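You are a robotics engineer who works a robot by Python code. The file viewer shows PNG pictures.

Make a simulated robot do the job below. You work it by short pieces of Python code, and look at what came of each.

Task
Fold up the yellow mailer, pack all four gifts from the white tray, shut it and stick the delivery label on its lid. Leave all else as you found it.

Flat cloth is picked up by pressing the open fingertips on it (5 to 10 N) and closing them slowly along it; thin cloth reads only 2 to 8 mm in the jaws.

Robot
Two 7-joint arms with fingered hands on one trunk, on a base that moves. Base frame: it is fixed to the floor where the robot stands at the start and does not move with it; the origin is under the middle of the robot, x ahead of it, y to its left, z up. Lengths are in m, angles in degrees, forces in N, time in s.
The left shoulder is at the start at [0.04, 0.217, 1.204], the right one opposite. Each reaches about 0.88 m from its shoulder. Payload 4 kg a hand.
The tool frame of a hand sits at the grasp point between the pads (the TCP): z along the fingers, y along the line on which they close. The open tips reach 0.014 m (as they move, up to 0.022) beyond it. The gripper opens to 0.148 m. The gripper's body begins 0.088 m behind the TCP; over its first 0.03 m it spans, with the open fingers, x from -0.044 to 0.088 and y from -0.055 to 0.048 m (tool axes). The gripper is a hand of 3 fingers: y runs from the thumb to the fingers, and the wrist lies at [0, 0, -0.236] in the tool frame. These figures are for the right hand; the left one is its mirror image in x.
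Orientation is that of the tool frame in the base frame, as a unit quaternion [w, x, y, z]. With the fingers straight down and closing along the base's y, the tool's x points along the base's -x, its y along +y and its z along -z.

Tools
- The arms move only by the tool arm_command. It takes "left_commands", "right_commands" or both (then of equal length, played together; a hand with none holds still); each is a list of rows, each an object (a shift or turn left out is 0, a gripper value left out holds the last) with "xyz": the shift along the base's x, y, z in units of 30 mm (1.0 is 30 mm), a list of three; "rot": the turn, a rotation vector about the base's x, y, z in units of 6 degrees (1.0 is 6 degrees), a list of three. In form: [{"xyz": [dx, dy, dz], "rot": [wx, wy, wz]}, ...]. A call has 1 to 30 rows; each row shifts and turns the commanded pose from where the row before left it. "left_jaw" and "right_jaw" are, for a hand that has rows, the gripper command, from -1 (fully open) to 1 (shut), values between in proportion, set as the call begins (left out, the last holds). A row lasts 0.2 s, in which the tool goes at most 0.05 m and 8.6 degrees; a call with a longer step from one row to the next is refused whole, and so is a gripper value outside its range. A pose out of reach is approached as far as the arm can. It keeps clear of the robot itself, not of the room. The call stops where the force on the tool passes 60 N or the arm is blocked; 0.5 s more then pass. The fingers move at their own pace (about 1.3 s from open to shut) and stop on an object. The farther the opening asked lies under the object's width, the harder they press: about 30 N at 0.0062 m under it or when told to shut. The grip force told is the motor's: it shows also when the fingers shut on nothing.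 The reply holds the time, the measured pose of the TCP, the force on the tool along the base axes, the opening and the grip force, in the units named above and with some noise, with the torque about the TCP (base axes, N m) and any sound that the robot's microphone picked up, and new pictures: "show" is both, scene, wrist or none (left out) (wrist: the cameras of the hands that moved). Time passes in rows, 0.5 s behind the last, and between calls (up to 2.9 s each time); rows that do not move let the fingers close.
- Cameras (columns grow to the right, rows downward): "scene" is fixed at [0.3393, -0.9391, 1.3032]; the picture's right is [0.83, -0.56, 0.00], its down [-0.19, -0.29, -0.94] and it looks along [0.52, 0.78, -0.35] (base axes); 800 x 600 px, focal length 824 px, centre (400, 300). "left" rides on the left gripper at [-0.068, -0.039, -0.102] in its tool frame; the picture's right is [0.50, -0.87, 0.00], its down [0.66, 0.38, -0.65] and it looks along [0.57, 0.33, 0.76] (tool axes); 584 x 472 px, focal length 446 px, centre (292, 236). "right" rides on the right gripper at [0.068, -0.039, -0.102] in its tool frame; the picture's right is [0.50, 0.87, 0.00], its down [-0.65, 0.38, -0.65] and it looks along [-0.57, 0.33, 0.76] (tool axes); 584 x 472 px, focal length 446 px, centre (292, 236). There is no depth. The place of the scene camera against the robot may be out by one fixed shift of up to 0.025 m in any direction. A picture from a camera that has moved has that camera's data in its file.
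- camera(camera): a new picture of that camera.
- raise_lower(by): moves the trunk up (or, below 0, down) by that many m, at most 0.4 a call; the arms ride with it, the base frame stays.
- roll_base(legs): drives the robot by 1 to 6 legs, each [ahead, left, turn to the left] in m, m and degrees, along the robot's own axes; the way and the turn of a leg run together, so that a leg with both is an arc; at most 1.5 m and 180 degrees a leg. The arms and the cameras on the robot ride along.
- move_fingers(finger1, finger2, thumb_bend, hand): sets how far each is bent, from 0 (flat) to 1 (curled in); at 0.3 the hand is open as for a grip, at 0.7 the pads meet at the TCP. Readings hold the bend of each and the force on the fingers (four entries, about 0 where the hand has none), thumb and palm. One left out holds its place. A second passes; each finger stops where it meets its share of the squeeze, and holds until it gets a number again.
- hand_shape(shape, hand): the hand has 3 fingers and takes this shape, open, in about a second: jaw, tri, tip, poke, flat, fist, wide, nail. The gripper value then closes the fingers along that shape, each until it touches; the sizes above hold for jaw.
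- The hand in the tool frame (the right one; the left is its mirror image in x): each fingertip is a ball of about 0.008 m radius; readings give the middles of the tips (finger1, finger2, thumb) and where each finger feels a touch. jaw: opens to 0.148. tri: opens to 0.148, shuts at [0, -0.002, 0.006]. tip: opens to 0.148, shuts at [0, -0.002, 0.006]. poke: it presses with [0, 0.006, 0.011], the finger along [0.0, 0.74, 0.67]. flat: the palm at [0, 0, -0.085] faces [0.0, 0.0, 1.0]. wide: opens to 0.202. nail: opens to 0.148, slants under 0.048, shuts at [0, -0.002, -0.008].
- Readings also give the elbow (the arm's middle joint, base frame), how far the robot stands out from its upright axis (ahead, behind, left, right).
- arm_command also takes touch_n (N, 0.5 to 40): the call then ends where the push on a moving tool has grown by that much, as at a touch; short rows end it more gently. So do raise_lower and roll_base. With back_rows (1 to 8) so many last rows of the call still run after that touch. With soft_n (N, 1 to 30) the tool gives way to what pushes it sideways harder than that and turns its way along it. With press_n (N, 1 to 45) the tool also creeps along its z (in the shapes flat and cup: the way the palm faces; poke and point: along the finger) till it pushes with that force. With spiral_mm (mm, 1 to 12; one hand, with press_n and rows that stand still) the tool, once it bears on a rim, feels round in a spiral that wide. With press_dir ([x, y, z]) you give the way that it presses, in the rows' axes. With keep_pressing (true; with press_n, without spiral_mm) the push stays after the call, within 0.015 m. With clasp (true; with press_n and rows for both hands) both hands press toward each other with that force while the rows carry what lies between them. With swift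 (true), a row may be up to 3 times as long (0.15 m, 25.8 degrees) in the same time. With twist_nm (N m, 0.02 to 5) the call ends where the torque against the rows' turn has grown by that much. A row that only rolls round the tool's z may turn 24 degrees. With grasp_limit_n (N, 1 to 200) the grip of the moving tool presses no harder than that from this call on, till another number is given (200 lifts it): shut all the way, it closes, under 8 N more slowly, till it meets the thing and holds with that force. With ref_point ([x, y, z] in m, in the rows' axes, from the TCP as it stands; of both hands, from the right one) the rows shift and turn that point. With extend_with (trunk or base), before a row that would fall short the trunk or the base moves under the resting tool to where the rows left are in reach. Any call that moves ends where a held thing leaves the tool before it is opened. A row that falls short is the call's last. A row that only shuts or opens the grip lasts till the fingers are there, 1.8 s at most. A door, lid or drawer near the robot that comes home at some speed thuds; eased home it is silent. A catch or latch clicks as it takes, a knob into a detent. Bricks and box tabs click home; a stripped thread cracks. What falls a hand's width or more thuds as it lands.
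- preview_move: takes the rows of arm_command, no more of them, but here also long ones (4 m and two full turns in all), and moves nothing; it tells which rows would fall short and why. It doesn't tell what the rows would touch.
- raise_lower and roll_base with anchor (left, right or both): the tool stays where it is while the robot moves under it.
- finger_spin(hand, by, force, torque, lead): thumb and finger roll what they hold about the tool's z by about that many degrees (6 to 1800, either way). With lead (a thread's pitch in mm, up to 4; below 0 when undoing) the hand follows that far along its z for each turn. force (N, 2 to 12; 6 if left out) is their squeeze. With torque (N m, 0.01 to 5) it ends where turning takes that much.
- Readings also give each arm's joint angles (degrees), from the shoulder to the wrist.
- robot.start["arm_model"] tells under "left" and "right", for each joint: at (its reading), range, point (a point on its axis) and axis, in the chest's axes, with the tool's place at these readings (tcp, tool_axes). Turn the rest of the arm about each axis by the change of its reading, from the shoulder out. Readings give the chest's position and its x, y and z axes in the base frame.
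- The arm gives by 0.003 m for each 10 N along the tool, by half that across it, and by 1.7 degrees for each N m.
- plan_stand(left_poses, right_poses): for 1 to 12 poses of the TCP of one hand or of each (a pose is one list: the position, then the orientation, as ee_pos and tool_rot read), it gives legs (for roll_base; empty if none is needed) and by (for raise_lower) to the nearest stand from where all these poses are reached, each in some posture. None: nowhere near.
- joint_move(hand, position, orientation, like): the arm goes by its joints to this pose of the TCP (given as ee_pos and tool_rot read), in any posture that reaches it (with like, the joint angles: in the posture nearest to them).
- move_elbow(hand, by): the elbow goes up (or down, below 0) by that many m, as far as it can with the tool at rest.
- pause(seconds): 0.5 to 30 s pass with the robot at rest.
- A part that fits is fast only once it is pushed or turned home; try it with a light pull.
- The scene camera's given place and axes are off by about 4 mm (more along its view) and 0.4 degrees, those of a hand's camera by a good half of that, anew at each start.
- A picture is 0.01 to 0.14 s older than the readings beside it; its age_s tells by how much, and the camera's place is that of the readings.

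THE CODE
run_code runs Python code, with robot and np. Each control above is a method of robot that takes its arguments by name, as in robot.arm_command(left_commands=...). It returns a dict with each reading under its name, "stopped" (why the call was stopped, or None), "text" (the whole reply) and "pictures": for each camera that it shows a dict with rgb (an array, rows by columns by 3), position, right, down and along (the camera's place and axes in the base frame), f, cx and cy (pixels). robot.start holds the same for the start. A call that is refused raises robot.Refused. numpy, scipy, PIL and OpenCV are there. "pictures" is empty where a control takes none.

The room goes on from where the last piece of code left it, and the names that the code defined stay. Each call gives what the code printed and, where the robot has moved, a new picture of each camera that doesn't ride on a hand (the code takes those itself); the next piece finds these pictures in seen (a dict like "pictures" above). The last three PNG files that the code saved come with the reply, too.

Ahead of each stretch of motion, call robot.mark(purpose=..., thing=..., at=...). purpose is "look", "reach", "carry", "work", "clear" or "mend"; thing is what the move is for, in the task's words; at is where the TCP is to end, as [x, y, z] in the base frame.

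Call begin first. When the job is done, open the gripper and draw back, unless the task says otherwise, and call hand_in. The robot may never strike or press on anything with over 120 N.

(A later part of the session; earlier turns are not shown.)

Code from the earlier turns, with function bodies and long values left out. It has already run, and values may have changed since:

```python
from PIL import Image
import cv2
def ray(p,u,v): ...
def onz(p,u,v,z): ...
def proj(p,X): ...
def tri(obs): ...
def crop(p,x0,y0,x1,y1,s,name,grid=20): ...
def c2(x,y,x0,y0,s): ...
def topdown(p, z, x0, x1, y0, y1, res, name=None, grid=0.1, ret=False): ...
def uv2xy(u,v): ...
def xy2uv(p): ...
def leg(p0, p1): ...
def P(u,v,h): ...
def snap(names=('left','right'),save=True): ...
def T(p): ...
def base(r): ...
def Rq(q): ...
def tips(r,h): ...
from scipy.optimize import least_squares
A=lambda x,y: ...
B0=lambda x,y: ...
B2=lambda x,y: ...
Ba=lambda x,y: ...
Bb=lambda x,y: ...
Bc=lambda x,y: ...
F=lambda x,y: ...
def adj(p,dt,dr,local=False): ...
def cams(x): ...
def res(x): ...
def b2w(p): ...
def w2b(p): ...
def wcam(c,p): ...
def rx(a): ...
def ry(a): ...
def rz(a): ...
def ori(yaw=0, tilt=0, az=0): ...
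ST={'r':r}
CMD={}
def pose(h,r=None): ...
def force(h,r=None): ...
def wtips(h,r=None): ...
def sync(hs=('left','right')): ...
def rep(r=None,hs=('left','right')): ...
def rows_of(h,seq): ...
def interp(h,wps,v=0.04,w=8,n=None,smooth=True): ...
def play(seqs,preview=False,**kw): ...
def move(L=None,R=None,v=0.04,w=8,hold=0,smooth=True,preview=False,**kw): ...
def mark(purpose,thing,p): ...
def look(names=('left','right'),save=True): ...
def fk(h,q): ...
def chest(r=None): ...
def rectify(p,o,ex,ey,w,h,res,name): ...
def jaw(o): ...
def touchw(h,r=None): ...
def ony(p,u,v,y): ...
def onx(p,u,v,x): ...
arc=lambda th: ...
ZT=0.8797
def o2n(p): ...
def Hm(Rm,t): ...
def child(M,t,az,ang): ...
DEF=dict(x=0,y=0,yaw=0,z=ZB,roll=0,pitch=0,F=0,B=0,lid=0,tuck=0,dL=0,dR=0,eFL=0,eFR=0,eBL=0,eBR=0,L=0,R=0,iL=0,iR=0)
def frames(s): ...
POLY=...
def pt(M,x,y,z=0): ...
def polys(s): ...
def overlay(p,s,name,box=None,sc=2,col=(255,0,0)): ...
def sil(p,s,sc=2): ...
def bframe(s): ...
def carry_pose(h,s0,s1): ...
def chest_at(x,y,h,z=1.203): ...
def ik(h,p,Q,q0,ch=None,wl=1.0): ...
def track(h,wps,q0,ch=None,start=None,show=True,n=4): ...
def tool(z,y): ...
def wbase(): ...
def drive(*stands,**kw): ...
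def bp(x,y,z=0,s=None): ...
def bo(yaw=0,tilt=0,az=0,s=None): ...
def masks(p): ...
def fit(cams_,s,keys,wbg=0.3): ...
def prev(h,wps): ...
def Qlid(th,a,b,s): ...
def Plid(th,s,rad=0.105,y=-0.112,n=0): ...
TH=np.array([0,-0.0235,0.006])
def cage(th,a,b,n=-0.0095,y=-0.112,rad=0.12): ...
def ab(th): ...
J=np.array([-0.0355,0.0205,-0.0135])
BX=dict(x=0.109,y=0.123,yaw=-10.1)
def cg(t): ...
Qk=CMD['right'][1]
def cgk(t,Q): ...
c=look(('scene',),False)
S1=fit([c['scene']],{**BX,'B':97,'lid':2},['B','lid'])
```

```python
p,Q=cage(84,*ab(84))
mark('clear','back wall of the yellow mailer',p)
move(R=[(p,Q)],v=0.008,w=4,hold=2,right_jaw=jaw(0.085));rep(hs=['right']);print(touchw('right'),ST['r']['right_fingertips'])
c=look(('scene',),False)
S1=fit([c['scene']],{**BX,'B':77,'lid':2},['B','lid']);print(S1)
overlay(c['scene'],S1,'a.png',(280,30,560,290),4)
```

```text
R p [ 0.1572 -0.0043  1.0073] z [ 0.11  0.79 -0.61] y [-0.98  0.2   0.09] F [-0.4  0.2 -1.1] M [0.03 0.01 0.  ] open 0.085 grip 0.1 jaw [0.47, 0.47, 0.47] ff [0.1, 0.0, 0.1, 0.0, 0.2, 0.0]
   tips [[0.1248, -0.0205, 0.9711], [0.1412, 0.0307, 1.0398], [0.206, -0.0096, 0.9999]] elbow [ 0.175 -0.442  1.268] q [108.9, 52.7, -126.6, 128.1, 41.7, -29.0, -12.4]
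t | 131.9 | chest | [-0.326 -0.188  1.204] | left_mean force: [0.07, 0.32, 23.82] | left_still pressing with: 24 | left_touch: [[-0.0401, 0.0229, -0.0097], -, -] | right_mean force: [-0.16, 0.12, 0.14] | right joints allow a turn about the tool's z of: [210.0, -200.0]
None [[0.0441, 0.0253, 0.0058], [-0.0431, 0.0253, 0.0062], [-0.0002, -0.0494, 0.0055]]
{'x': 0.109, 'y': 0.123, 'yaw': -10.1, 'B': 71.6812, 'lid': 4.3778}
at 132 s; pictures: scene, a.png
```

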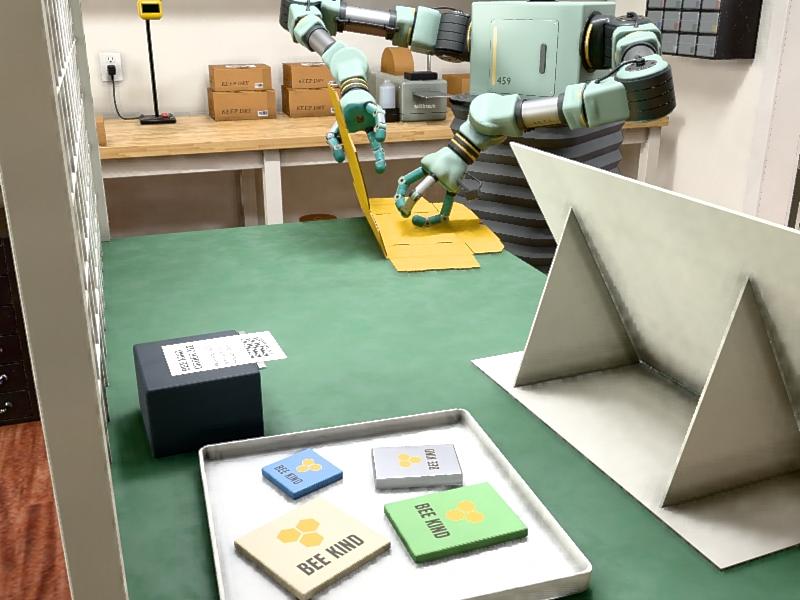

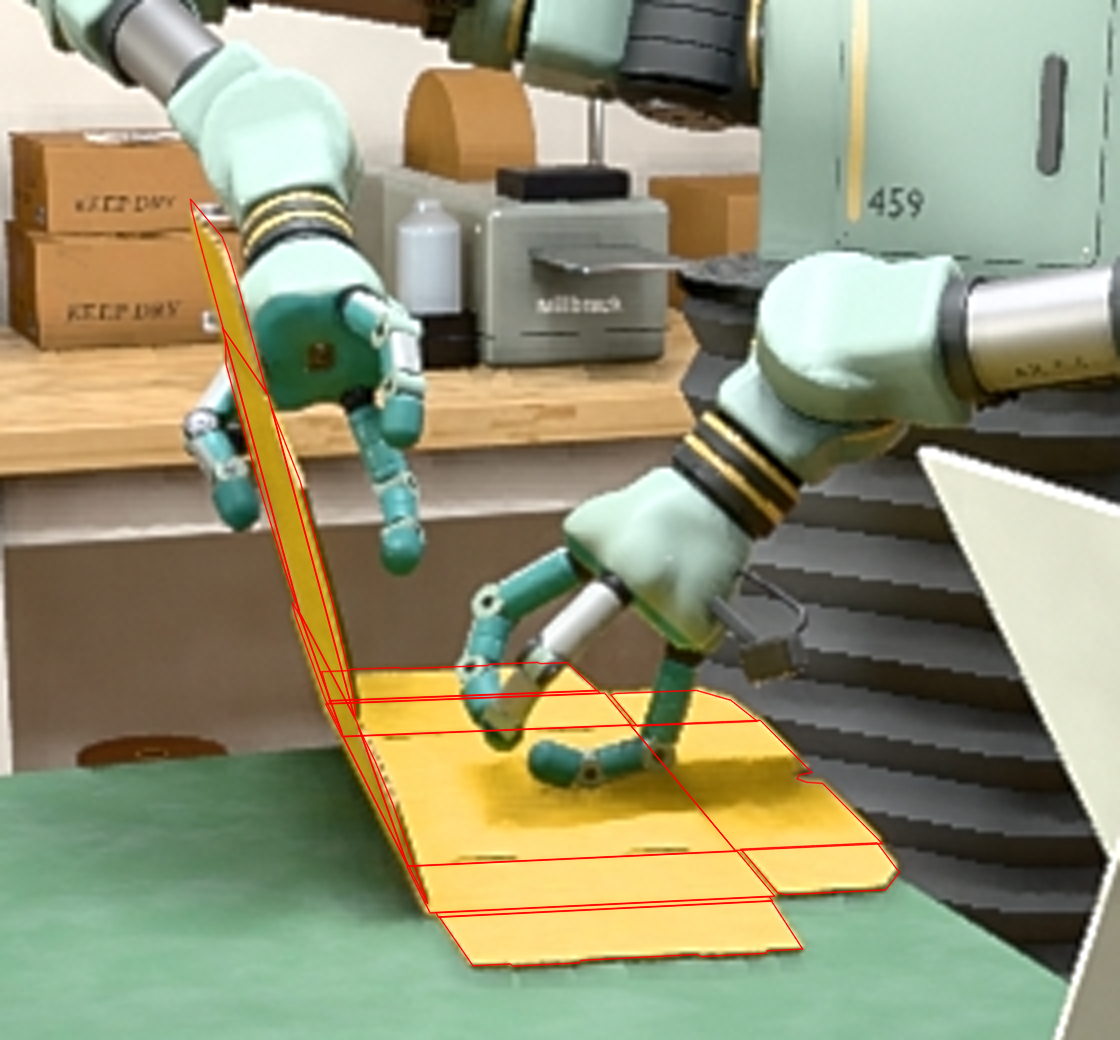

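```python
def cg(t):
    tt=min(t,100+(t-100)*0.6);Q=Qlid(tt,*ab(min(tt,100)),BX);return Plid(t,BX,0.12,-0.112,-0.0095)-Q@TH,Q
prev('right',[cg(t) for t in (80,95,110,120,130,140)])
Qn=bo(152,42,0);pn=bp(-0.045,0.240,0.012)-Qn@J
prev('left',[(pn+[0,0,0.015],Qn),(pn,Qn)])
def toolpts(p,Q,o=0.03):
    out={}
    for n,az in(('f1',30),('f2',150),('th',270)):
        e=np.array([np.cos(np.radians(az)),np.sin(np.radians(az)),0])
        out[n]=[p+Q@(e*r_+[0,0,z_]) for r_,z_ in((0.0235,0.006),(0.039,-0.009),(0.05,-0.041),(0.034,-0.088))]
    return out
for t in(121,140):
    p,Q=cg(t);f=frames({**BX,'B':t-3,'lid':7})['lid'];fi=np.linalg.inv(f)
    print(t,{k:[(fi@np.r_[a,1])[:3].round(3).tolist() for a in v] for k,v in toolpts(p,Q).items()})
```

```text
right hand would fall short: row 5, 6 (row 5: joint 4 at its end (1 is at the shoulder); short by 0.021 m and 6.0 degrees; the last pose is in reach with the trunk moved by 0.05 m; with extend_with the robot looks for a place from which the rows are in reach)
right fingertips at the last pose, as now bent (base frame): [[1.28, 0.427, 0.913], [1.29, 0.361, 0.968], [1.226, 0.417, 0.981]]
every row is in reach
left fingertips at the last pose, as now bent (base frame): [[1.111, 0.084, 0.895], [1.098, 0.107, 0.916], [1.084, 0.076, 0.914]]
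121 {'f1': [[0.044, -0.127, 0.028], [0.045, -0.147, 0.035], [0.059, -0.178, 0.036], [0.097, -0.204, 0.017]], 'f2': [[0.074, -0.1, 0.021], [0.095, -0.103, 0.024], [0.123, -0.121, 0.022], [0.141, -0.165, 0.008]], 'th': [[0.05, -0.112, -0.009], [0.056, -0.123, -0.027], [0.073, -0.147, -0.044], [0.106, -0.183, -0.037]]}
140 {'f1': [[0.049, -0.127, 0.029], [0.051, -0.147, 0.035], [0.065, -0.178, 0.034], [0.1, -0.204, 0.011]], 'f2': [[0.078, -0.1, 0.018], [0.099, -0.103, 0.018], [0.127, -0.121, 0.012], [0.142, -0.165, -0.004]], 'th': [[0.05, -0.112, -0.009], [0.053, -0.123, -0.028], [0.068, -0.147, -0.046], [0.102, -0.183, -0.044]]}
at 132 s; pictures: scene
```

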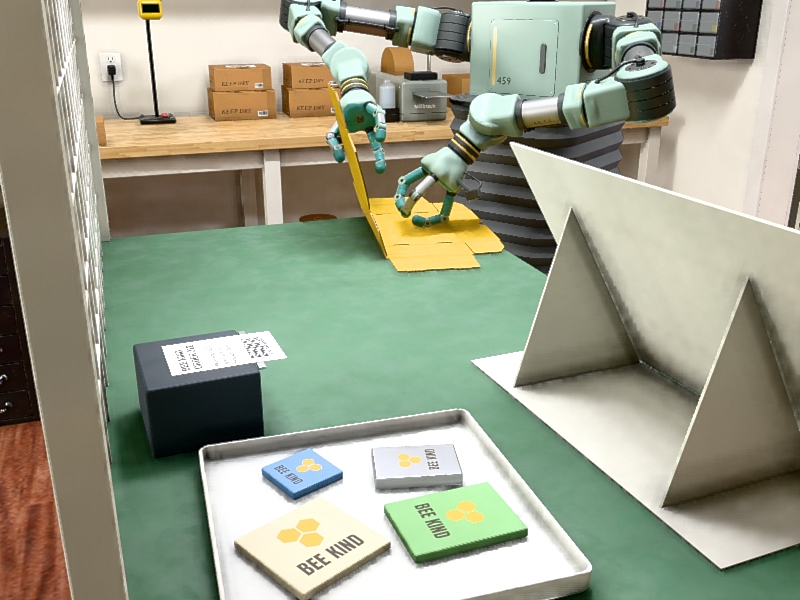

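```python
mark('reach','yellow mailer (hold its left flap)',pn)
ST['r']=robot.raise_lower(by=0.06,anchor='right');sync();rep()
move(L=[(pn+[0,-0.03,0.025],Qn),(pn+[0,0,0.003],Qn)],R=[cage(76,*ab(80))],right_jaw=jaw(0.031))
mark('work','yellow mailer (hold its left flap)',pn)
play({'left':[(pn+[0,0,-0.002],Qn)]*5},press_n=18,press_dir=[0,0,-1],keep_pressing=True);rep();print(touchw('left'))
c=look(('scene',),False)
S1=fit([c['scene']],{**BX,'B':73,'lid':3},['B','lid','x','y','yaw']);print(S1)
overlay(c['scene'],S1,'a.png',(280,30,560,290),4)
prev('right',[cg(t) for t in (80,95,110,120,130,140)])
```

```text
L p [0.119  0.1212 0.9544] z [ 0.66 -0.12 -0.74] y [-0.5  -0.81 -0.31] F [-0.4 -0.1 -0.1] M [-0.01 -0.01  0.04] open 0.0256 grip 0.1 nail [0.68, 0.69, 0.57] ff [0.0, 0.0, 0.0, 0.0, 0.0, 0.0]
   tips [[0.0989, 0.1235, 0.946], [0.1176, 0.1055, 0.968], [0.1241, 0.1384, 0.9665]] elbow [-0.246  0.331  1.195] q [78.6, 31.2, -100.6, 110.9, -154.0, 55.8, 101.2]
R p [ 0.1585 -0.0034  1.0066] z [ 0.11  0.79 -0.61] y [-0.98  0.2   0.09] F [-0.   0.6  0.4] M [0.03 0.04 0.  ] open 0.0851 grip 0.0 jaw [0.47, 0.47, 0.48] ff [0.0, 0.0, 0.0, 0.0, 0.3, 0.0]
   tips [[0.1262, -0.0196, 0.9704], [0.1425, 0.0316, 1.0391], [0.2082, -0.008, 0.9981]] elbow [ 0.181 -0.438  1.273] q [95.0, 53.0, -121.4, 125.2, 30.3, -30.4, -9.3]
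t | 133.7 | chest | [-0.324 -0.184  1.264]
L p [0.1465 0.363  0.9036] z [ 0.65 -0.11 -0.75] y [-0.5  -0.81 -0.31] F [-4.7 -0.8 19.3] M [0.11 0.86 0.06] open 0.0241 grip 0.0 nail [0.71, 0.69, 0.57] ff [19.1, 0.0, 0.0, 0.0, 0.0, 0.0]
   tips [[0.1276, 0.3656, 0.9008], [0.1454, 0.3472, 0.9171], [0.1518, 0.3801, 0.9157]] elbow [-0.266  0.337  1.178] q [75.8, 34.6, -98.0, 62.6, -84.1, 36.7, 25.4]
R p [ 0.1752 -0.0088  1.0052] z [ 0.05  0.81 -0.58] y [-0.95  0.21  0.22] F [-0.2 -0.6  0.2] M [ 0.01 -0.03 -0.01] open 0.0299 grip 0.1 jaw [0.61, 0.62, 0.62] ff [0.0, 0.0, 0.0, 0.0, 0.1, 0.0]
   tips [[0.1576, -0.0128, 0.9878], [0.1701, 0.0104, 1.0201], [0.1979, -0.0089, 0.9972]] elbow [ 0.179 -0.447  1.274] q [97.5, 54.2, -124.4, 119.4, 33.2, -17.1, -12.7]
t | 138.3 | chest | [-0.326 -0.188  1.26 ] | left_mean force: [4.67, -1.29, 14.34] | left_still pressing with: 18 | left_touch: [[-0.0363, 0.0222, -0.0101], -, -] | right_mean force: [-0.37, 0.4, -0.4] | left joints allow a turn about the tool's z of: [190.0, -200.0]
[[0.108, 0.3671, 0.8833], None, None]
{'x': 0.1174, 'y': 0.13, 'yaw': -2.9071, 'B': 72.5913, 'lid': -4.9863}
every row is in reach
right fingertips at the last pose, as now bent (base frame): [[1.271, 0.414, 0.935], [1.276, 0.383, 0.961], [1.246, 0.409, 0.967]]
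at 138 s; pictures: scene, a.png
```

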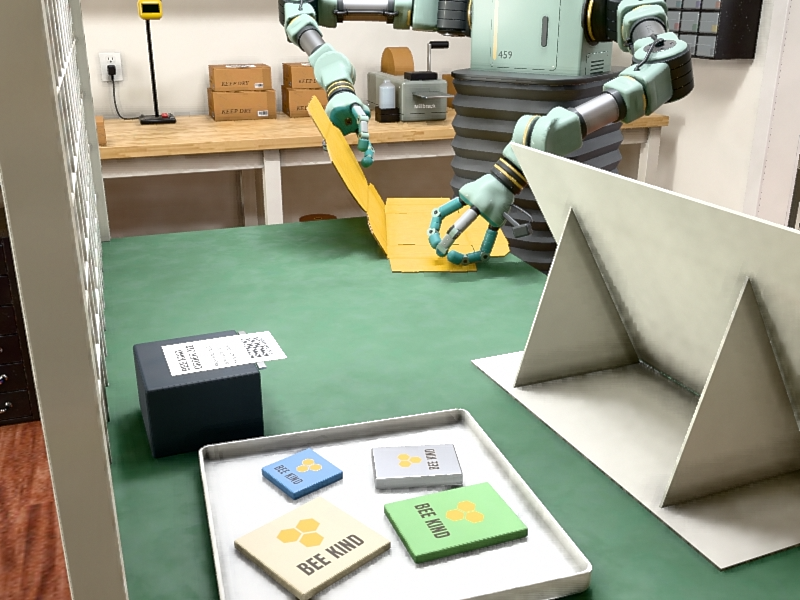

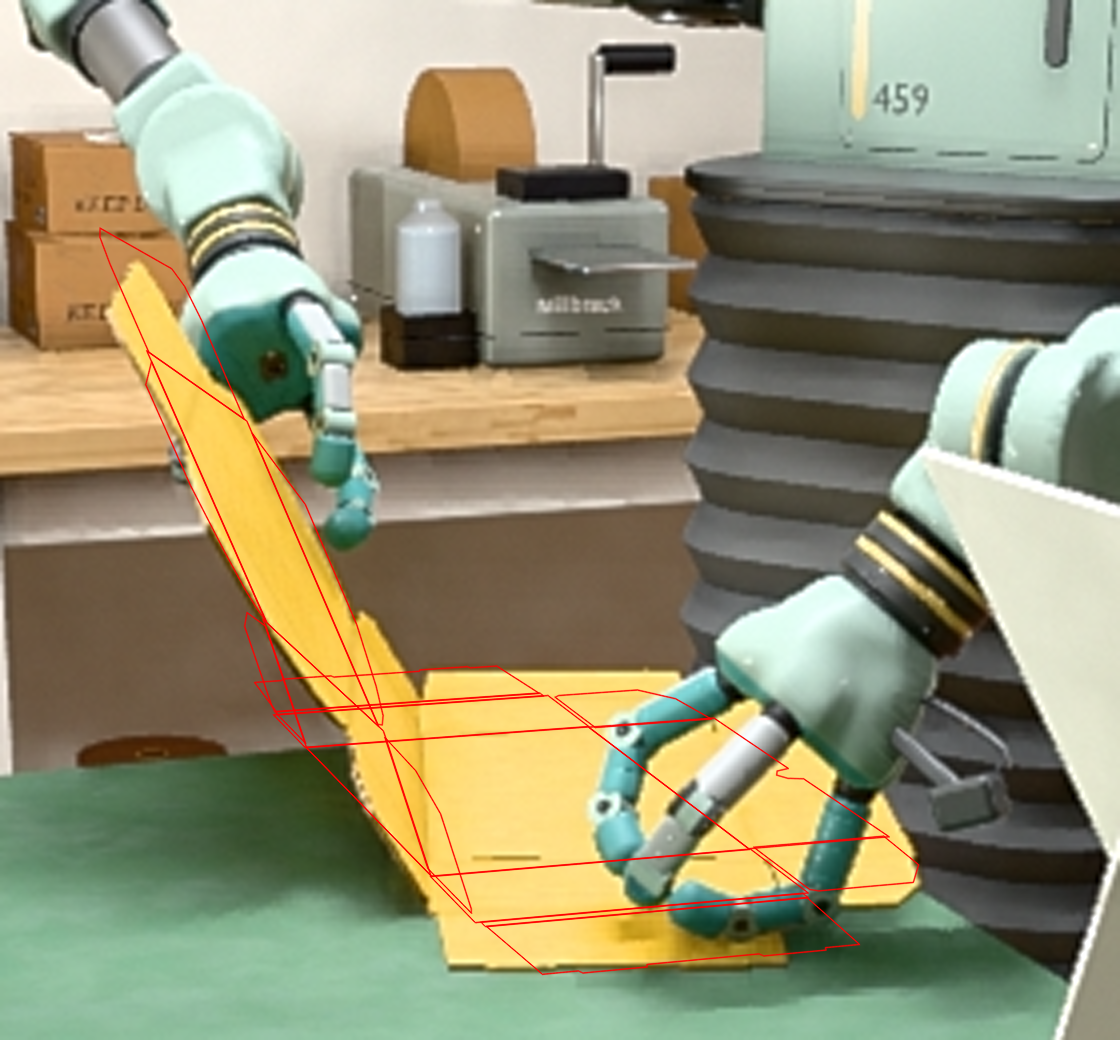

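```python
def pfit(obs,s,keys,prior=None):
    x0=np.array([{**DEF,**s}[k] for k in keys],float);sc=np.array([0.01 if k in'xyz' else 5. for k in keys])
    def f(x):
        fr=frames({**s,**dict(zip(keys,x0+x*sc))});return np.r_[np.concatenate([proj(p,pt(fr[k],a,b))-uv for p,k,a,b,uv in obs]),x*0.05]
    o=least_squares(f,np.zeros(len(keys)),loss='soft_l1');print('res',o.fun[:2*len(obs)].round(1))
    return {**s,**{k:round(float(v),4) for k,v in zip(keys,x0+o.x*sc)}}
k=lambda x,y:np.array(c2(x,y,280,30,4));s=c['scene']
S1=pfit([(s,'iL',.066,-.068,k(447,965)),(s,'iL',.066,.068,k(788,963)),(s,'iR',.066,.068,k(427,672)),(s,'iR',.066,-.068,k(679,672)),(s,'eFL',.07,.05,k(905,903)),(s,'eBR',.046,.063,k(362,612)),(s,'tuck',.064,-.085,k(137,261))],{**BX,'B':58,'lid':0},['x','y','yaw','B','lid']);print(S1)
cc=look(('left','right'),False)
overlay(s,S1,'a.png',(280,30,560,290),4);overlay(cc['left'],S1,'b.png');overlay(cc['right'],S1,'c.png')
```

```text
res [ 0.9  0.4  0.2  0.2  0.9 -0.6  0.1 -1.  -1.1  1.2 -0.3 -0.6 -0.6 -2.3]
{'x': 0.0868, 'y': 0.1381, 'yaw': -17.7754, 'B': 60.3078, 'lid': 0.6731}
at 138 s; pictures: a.png, b.png, c.png
```

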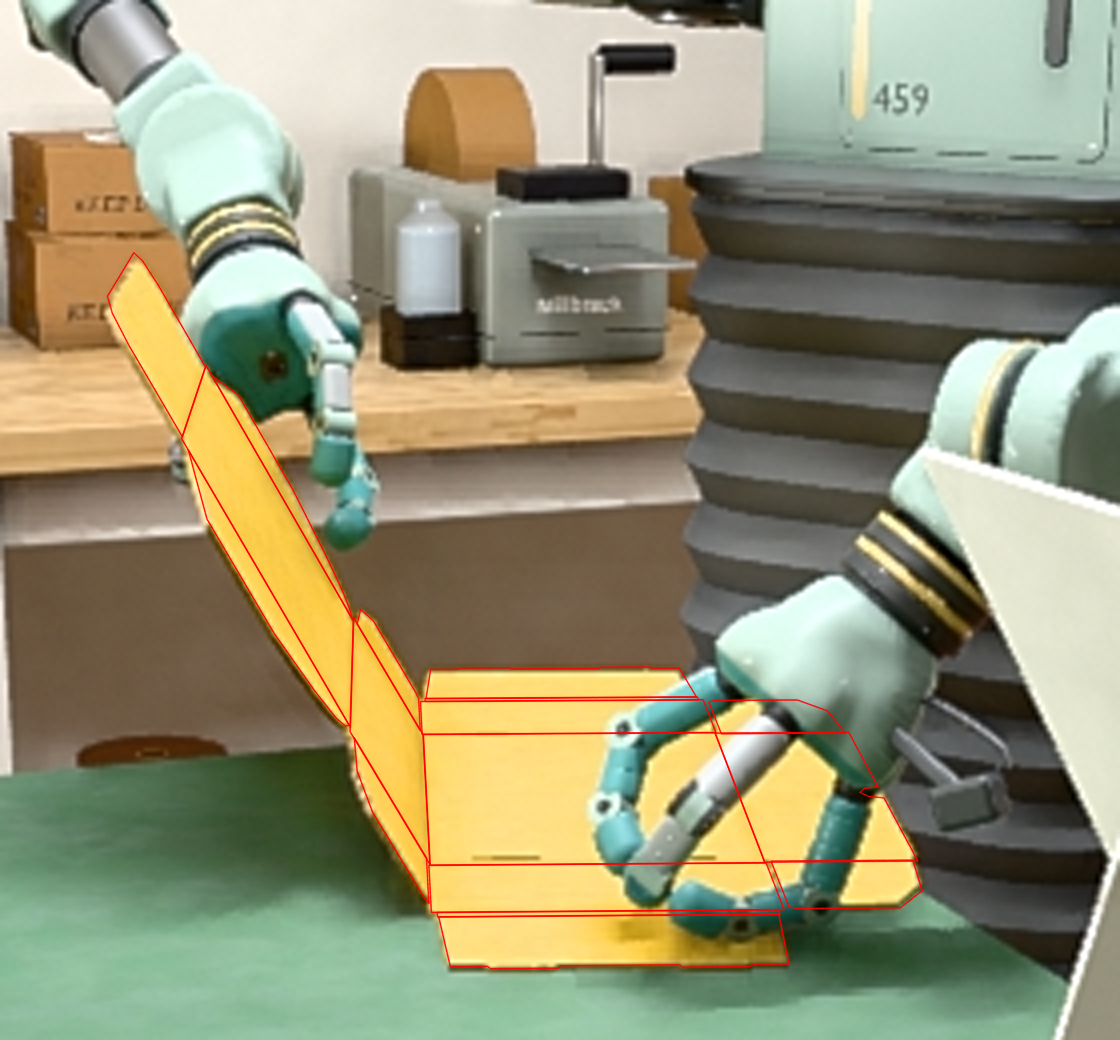

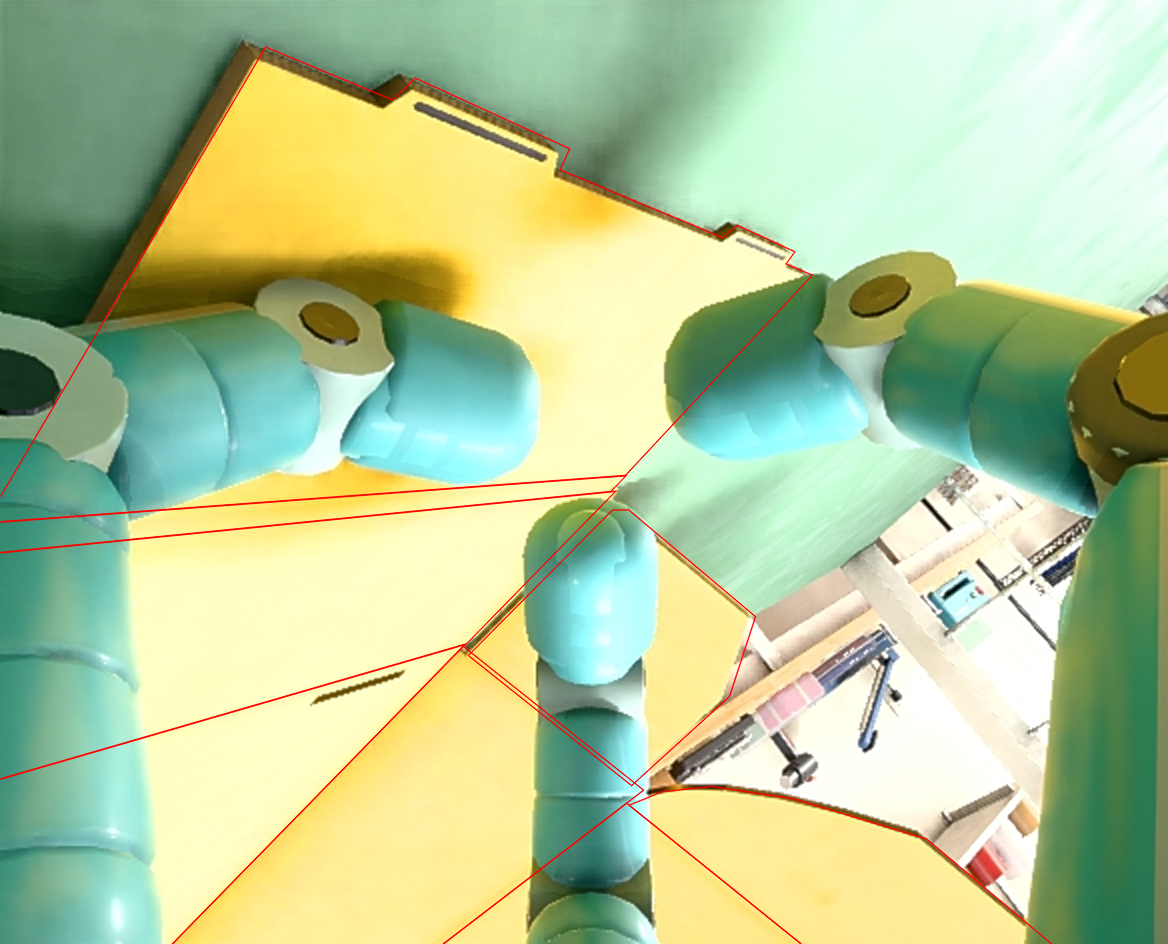

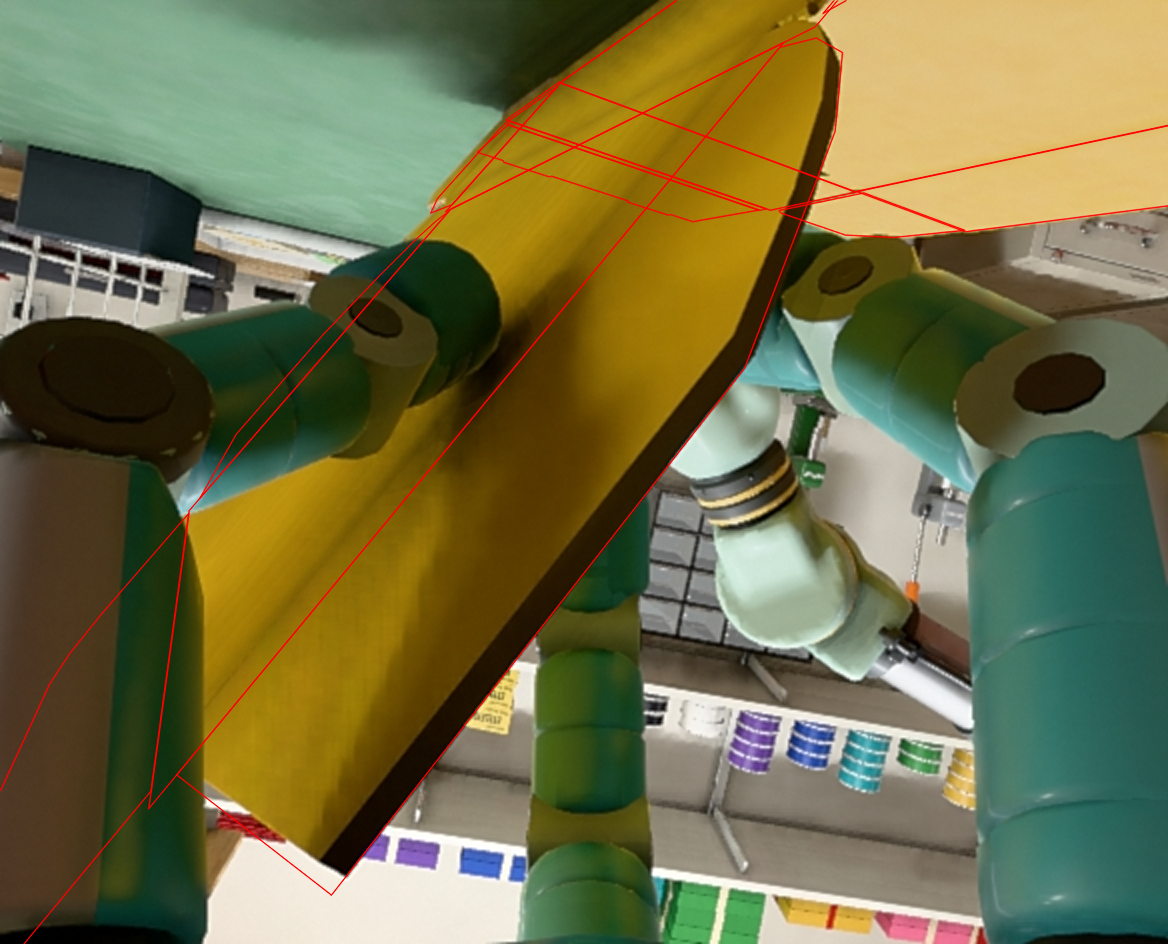

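```python
def finger_pts(r_,z_,sl):
    t=np.array([r_,z_]);d=t+0.021*np.array([np.sin(np.radians(sl)),-np.cos(np.radians(sl))]);b=np.array([0.033,-0.088])
    v=d-b;L_=np.linalg.norm(v);a=np.arccos(np.clip((0.05**2+L_**2-0.034**2)/(2*0.05*L_),-1,1));u=v/L_
    k_=b+0.05*(np.cos(a)*u+np.sin(a)*np.array([u[1],-u[0]]))
    return t,d,k_,b
def o2r(o): return float(np.interp(o,[0,0.0305,0.04,0.06,0.085,0.1235,0.148],[0.008,0.0235,0.0285,0.0376,0.05,0.07,0.082]))
def hand_spheres(h,o=0.03,shape='jaw'):
    os_=o if isinstance(o,(list,tuple)) else [o]*3;S_=[];N=[]
    for n,az,o in zip(('f1','f2','th'),(30,150,270) if h=='right' else (150,30,270),os_):
        r_=o2r(o)
        if shape=='nail' and r_<0.06: z_=np.interp(r_,[0.0208,0.0376,0.06],[-0.0077,-0.001,0.006]);sl=np.interp(r_,[0.008,0.0208,0.0376,0.06],[85,72,30,15])
        else: z_=0.006;sl=np.interp(r_,[0.008,0.0286,0.05,0.082],[56,42,25,-3])
        e=np.array([np.cos(np.radians(az)),np.sin(np.radians(az)),0]);q=[e*a+[0,0,b] for a,b in finger_pts(r_,z_,sl)]
        for j,(a,b,m) in enumerate(zip(q,q[1:],(3,4,5))):
            for t in np.arange(m)/m: S_.append([*(a+(b-a)*t),0.008 if j==0 else 0.009]);N.append(n+('tip' if j==0 and t==0 else str(j)))
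        S_.append([*(e*0.033+[0,0,-0.107]),0.021]);N.append('palm')
    S_+=[[0,0,-0.122,0.037],[0,0,-0.16,0.03],[0,0,-0.19,0.032],[0,0,-0.236,0.055]];N+=['palm','neck','neck','wrist']
    sg=1 if h=='right' else -1
    S_+=[[sg*0.072,-0.042,-0.108,0.017],[sg*0.05,-0.03,-0.115,0.01]];N+=['cam','cam']
    return np.array(S_),N
def hs_world(h,p,Q,o=0.03,shape='jaw'):
    S_,N=hand_spheres(h,o,shape);return np.asarray(p)+S_[:,:3]@Q.T,S_[:,3],N
def panel_dist(C,s):
    f=frames(s);out={}
    for k_ in POLY:
        Mi=np.linalg.inv(f[k_]);l=C@Mi[:3,:3].T+Mi[:3,3];poly=(np.array(POLY[k_],float)*1000).astype(np.float32)
        d2=np.array([max(0,-cv2.pointPolygonTest(poly,(float(a*1000),float(b*1000)),True))/1000 for a,b,_ in l])
        out[k_]=np.hypot(d2,np.maximum(abs(l[:,2]+0.001)-0.001,0))
    return out
def clear(h,p,Q,s,o=0.03,shape='jaw',lim=0.012,skip=()):
    C,R_,N=hs_world(h,p,Q,o,shape);res={}
    for k_,d in panel_dist(C,s).items():
        d=d-R_
        for i in np.where(d<lim)[0]:
            if k_ in skip: continue
            key=(k_,N[i]);res[key]=min(res.get(key,9),d[i])
    dt=np.linalg.norm(np.maximum(np.stack([-0.004-C[:,0],-0.004-C[:,1],C[:,2]-ZT],1),0),axis=1)-R_
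    for i in np.where(dt<min(lim,0.006))[0]: res[('table',N[i])]=min(res.get(('table',N[i]),9),dt[i])
    return ' '.join(f'{a}-{b}:{v*1000:.0f}' for (a,b),v in sorted(res.items(),key=lambda t:t[1]))
def hh(pl,Ql,pr,Qr,ol=0.03,or_=0.03,sl='jaw',sr='jaw'):
    A,ra,Na=hs_world('left',pl,Ql,ol,sl);B,rb,Nb=hs_world('right',pr,Qr,or_,sr)
    d=np.linalg.norm(A[:,None]-B[None],axis=2)-ra[:,None]-rb[None];i,j=np.unravel_index(d.argmin(),d.shape);return f'{Na[i]}-{Nb[j]}:{d[i,j]*1000:.0f}'
def drawhand(p,h,name,o,shape,box,sc,po=None):
    x0,y0,x1,y1=box;im=cv2.resize(p['rgb'][y0:y1,x0:x1],None,fx=sc,fy=sc,interpolation=cv2.INTER_CUBIC).copy()
    for hh_,oo,sh in zip(h,o,shape):
        C,R_,N=hs_world(hh_,*pose(hh_),oo,sh)
        for a,b in zip(C,R_):
            u,v=(proj(p,a)-[x0,y0]+.5)*sc;cv2.circle(im,(int(u),int(v)),int(b*sc*p['f']/((a-p['position'])@p['along'])),(255,0,0),1)
    Image.fromarray(im).save(name)
drawhand(s,['left','right'],'a.png',[0.025,0.03],['nail','jaw'],(280,30,560,290),4)
BX=dict(x=0.0868,y=0.1381,yaw=-17.8)
TH=np.array([0,-0.0235,0.006])
print('thumb in lid frame',(np.linalg.inv(frames(S1)['lid'])@np.r_[wtips('right')[2],1])[:3])
def cg(t):
    tt=min(t,100+(t-100)*0.8);Q=Qlid(tt,*ab(min(tt,100)),BX);return Plid(t,BX,np.interp(t,[60,158],[0.127,0.13]),-0.108,-0.0095)-Q@TH,Q
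for t in (62,80,100,120,130,140,150,158):
    st={**BX,'B':t-3,'lid':6};print(t,'L',clear('left',*pose('left'),st,0.025,'nail',skip=('iL','sL','L')),'| R',clear('right',*cg(t),st,0.03,lim=0.008))
prev('right',[cg(t) for t in (62,80,95,110,120,130,140,150,158)])
```

```text
thumb in lid frame [ 0.0684 -0.106  -0.0104]
62 L table-f11:-1 table-f10:3 | R dR-thtip:-1 lid-thtip:-1 dR-th0:3 lid-th0:5
80 L table-f11:-1 table-f10:3 | R dR-thtip:-1 lid-thtip:-1 dR-th0:4 lid-th0:5
100 L table-f11:-1 table-f10:3 | R dR-thtip:-1 lid-thtip:-1 dR-th0:4 lid-th0:5
120 L table-f11:-1 table-f10:3 | R dR-thtip:-1 lid-thtip:-1 dR-th0:4 lid-th0:5
130 L table-f11:-1 table-f10:3 | R dR-thtip:-1 lid-thtip:-1 dR-th0:4 lid-th0:6
140 L table-f11:-1 table-f10:3 | R dR-thtip:-1 lid-thtip:-1 dR-th0:4 lid-th0:6
150 L table-f11:-1 table-f10:3 | R dR-thtip:-1 lid-thtip:-1 dR-th0:5 lid-th0:6
158 L table-f11:-1 table-f10:3 | R dR-thtip:-1 lid-thtip:-1 dR-th0:5 R-f11:6 lid-th0:6
every row is in reach
right fingertips at the last pose, as now bent (base frame): [[1.315, 0.37, 0.902], [1.323, 0.333, 0.919], [1.3, 0.361, 0.94]]
at 138 s; pictures: scene, a.png
```

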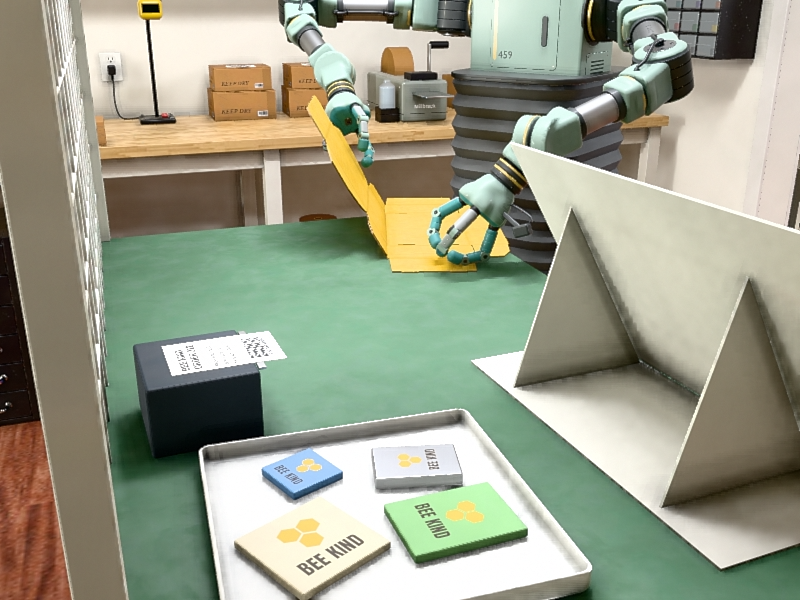

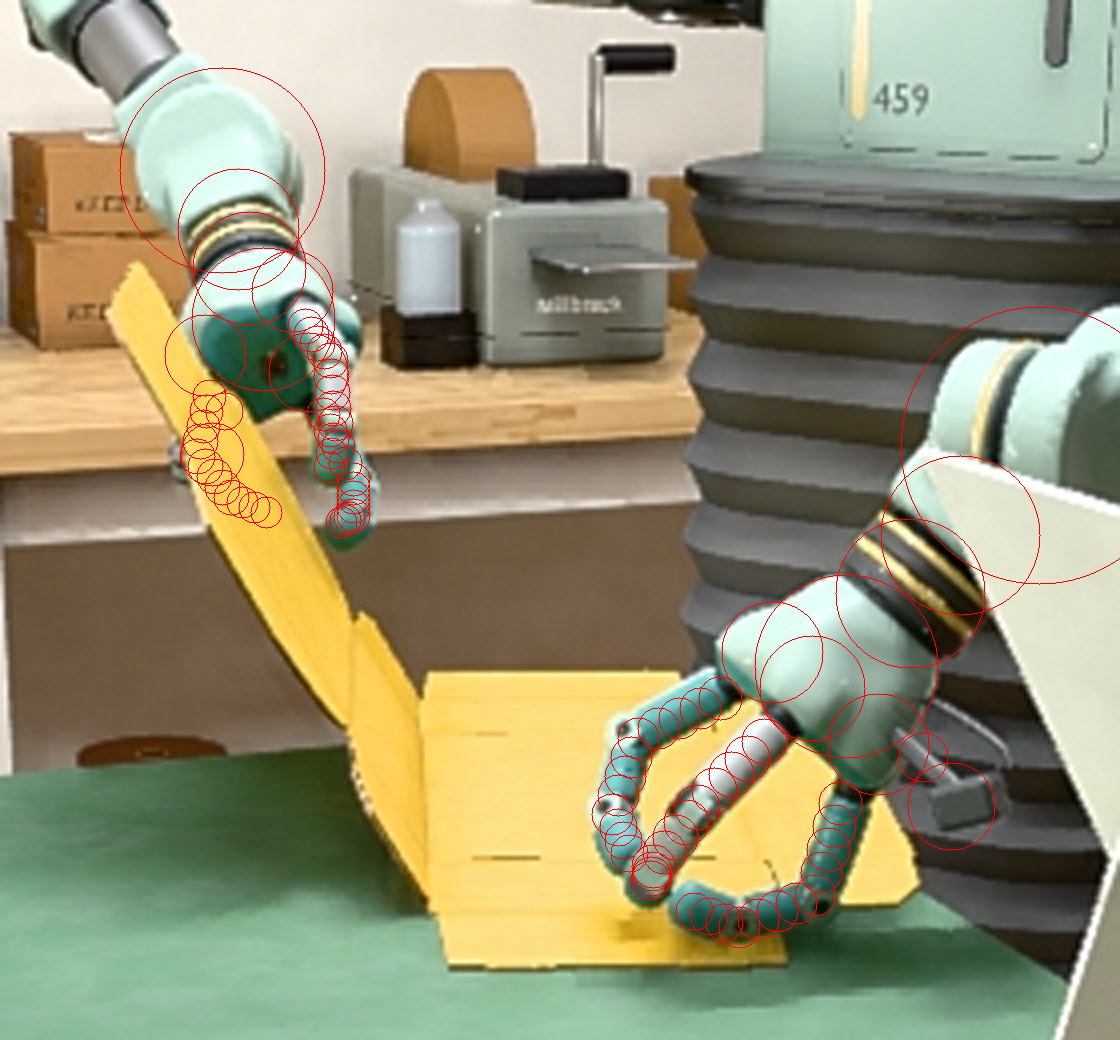

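```python
mark('work','back wall of the yellow mailer',cg(148)[0])
seq=interp('right',[cg(66)],v=0.02,smooth=False)+[cg(t) for t in list(np.arange(72,146,6.0))+[147,148]]
play({'right':seq});rep();print(touchw('right'))
for i in range(3):
    r_=robot.camera(camera='scene');print(r_.get('clock'),r_.get('right_finger forces'))
c=look(('scene',),False)
S1=fit([c['scene']],{**BX,'B':145,'lid':6},['B','lid']);print(S1)
overlay(c['scene'],S1,'a.png',(300,100,580,290),4)
```

```text
L p [0.1483 0.3616 0.906 ] z [ 0.65 -0.12 -0.75] y [-0.5  -0.81 -0.31] F [-0.9 -1.4 18.3] M [0.08 0.75 0.08] open 0.0252 grip 0.0 nail [0.68, 0.69, 0.57] ff [18.5, 0.0, 0.1, 0.0, 0.0, 0.0]
   tips [[0.1283, 0.3635, 0.8993], [0.1472, 0.3458, 0.9195], [0.1536, 0.3787, 0.9181]] elbow [-0.266  0.336  1.181] q [75.8, 34.4, -97.9, 62.6, -84.1, 36.5, 25.5]
R p [0.0029 0.0463 0.9464] z [ 0.67  0.58 -0.47] y [-0.66  0.17 -0.73] F [ 1.  -0.5  3. ] M [ 0.04 -0.07 -0.04] open 0.0318 grip 0.2 jaw [0.61, 0.62, 0.61] ff [0.0, 0.0, 0.1, 0.1, 4.1, 0.0]
   tips [[0.0061, 0.0352, 0.9241], [-0.0078, 0.0686, 0.9449], [0.0234, 0.0451, 0.962]] elbow [ 0.104 -0.192  1.074] q [61.2, 9.1, -114.2, 132.1, 67.9, -165.8, 37.0]
t | 142.3 | chest | [-0.326 -0.187  1.262] | left_still pressing with: 18 | left_touch: [[-0.0398, 0.0219, -0.0082], -, -] | right_touch: [-, -, [0.0009, -0.0192, 0.0068]] | right joints allow a turn about the tool's z of: [220.0, -210.0]
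[None, None, [0.0205, 0.0462, 0.9568]]
None None
None None
None None
{'x': 0.0868, 'y': 0.1381, 'yaw': -17.8, 'B': 117.1554, 'lid': 42.5695}
at 143 s; pictures: scene, a.png
```

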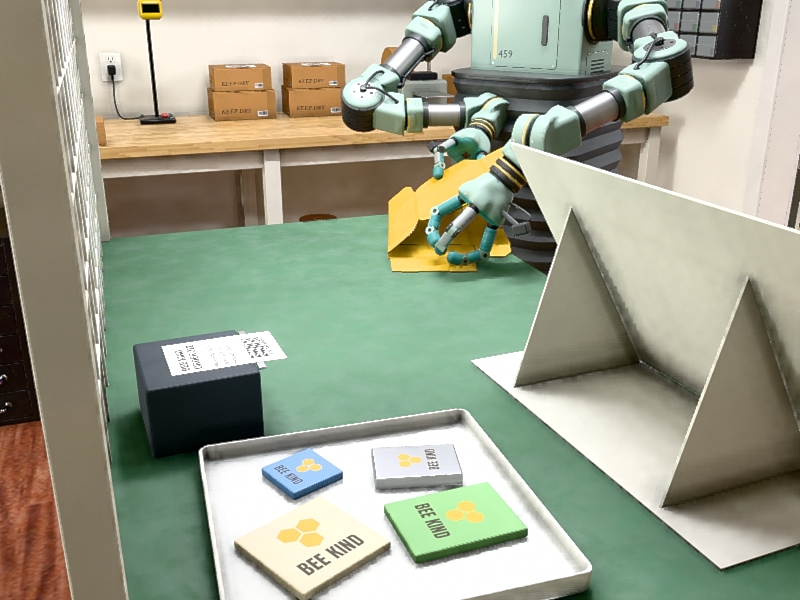

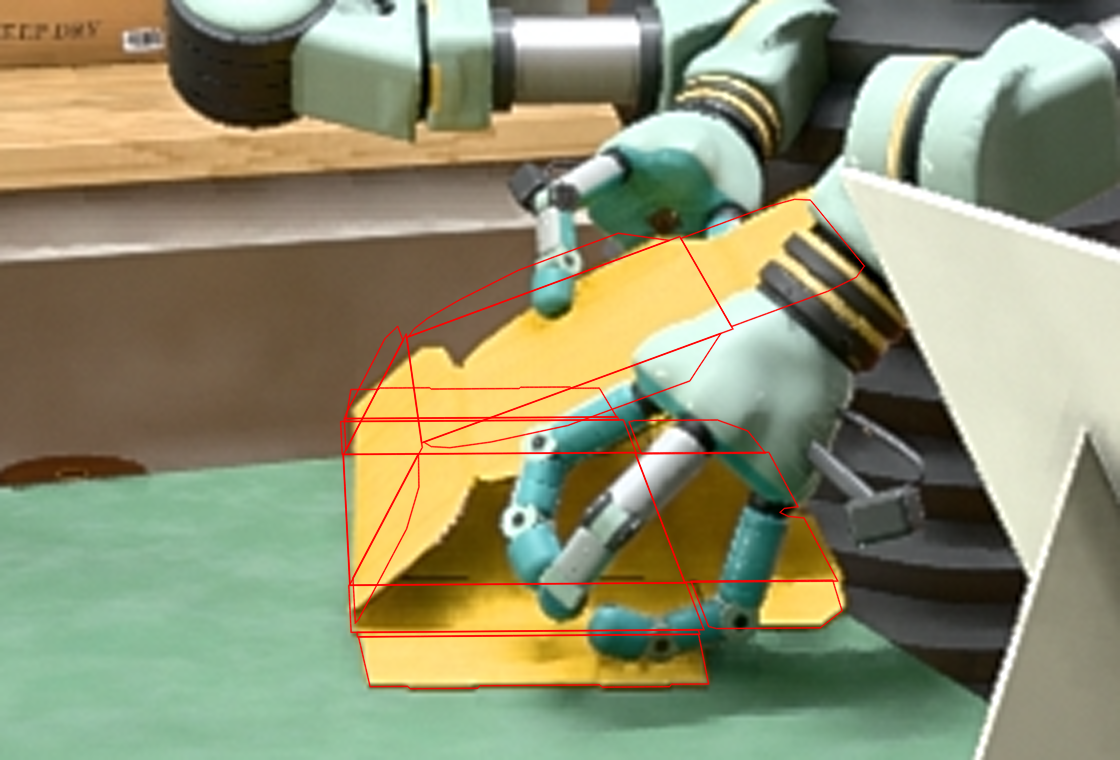

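```python
k=lambda x,y:np.array(c2(x,y,300,100,4));s=c['scene']
S1=pfit([(s,'B',.0695,-.112,k(460,365)),(s,'B',.0695,.112,k(472,478)),(s,'eBR',.046,.063,k(443,347)),(s,'eBR',.07,.05,k(420,347)),(s,'tuck',.064,-.085,k(810,189))],{**BX,'B':138,'lid':10},['B','lid']);print(S1)
cc=look(('left','right'),False)
overlay(s,S1,'a.png',(300,100,580,290),4);overlay(cc['left'],S1,'b.png');overlay(cc['right'],S1,'c.png')
print(clear('left',*pose('left'),S1,0.025,'nail',lim=0.02),'|',clear('right',*pose('right'),S1))
```

```text
res [-3.2  0.2 -0.8  0.9 -2.3  1.7 -1.7  3.2  5.6 -0.5]
{'x': 0.0868, 'y': 0.1381, 'yaw': -17.8, 'B': 138.6132, 'lid': 14.6407}
iL-f11:-1 table-f11:1 iL-f10:3 table-f10:5 iL-f1tip:8 iL-f12:14 dL-palm:18 dL-f22:19 | dR-thtip:-6 lid-thtip:-5 dR-th0:0 lid-th0:2 dR-th1:11
at 143 s; pictures: a.png, b.png, c.png
```

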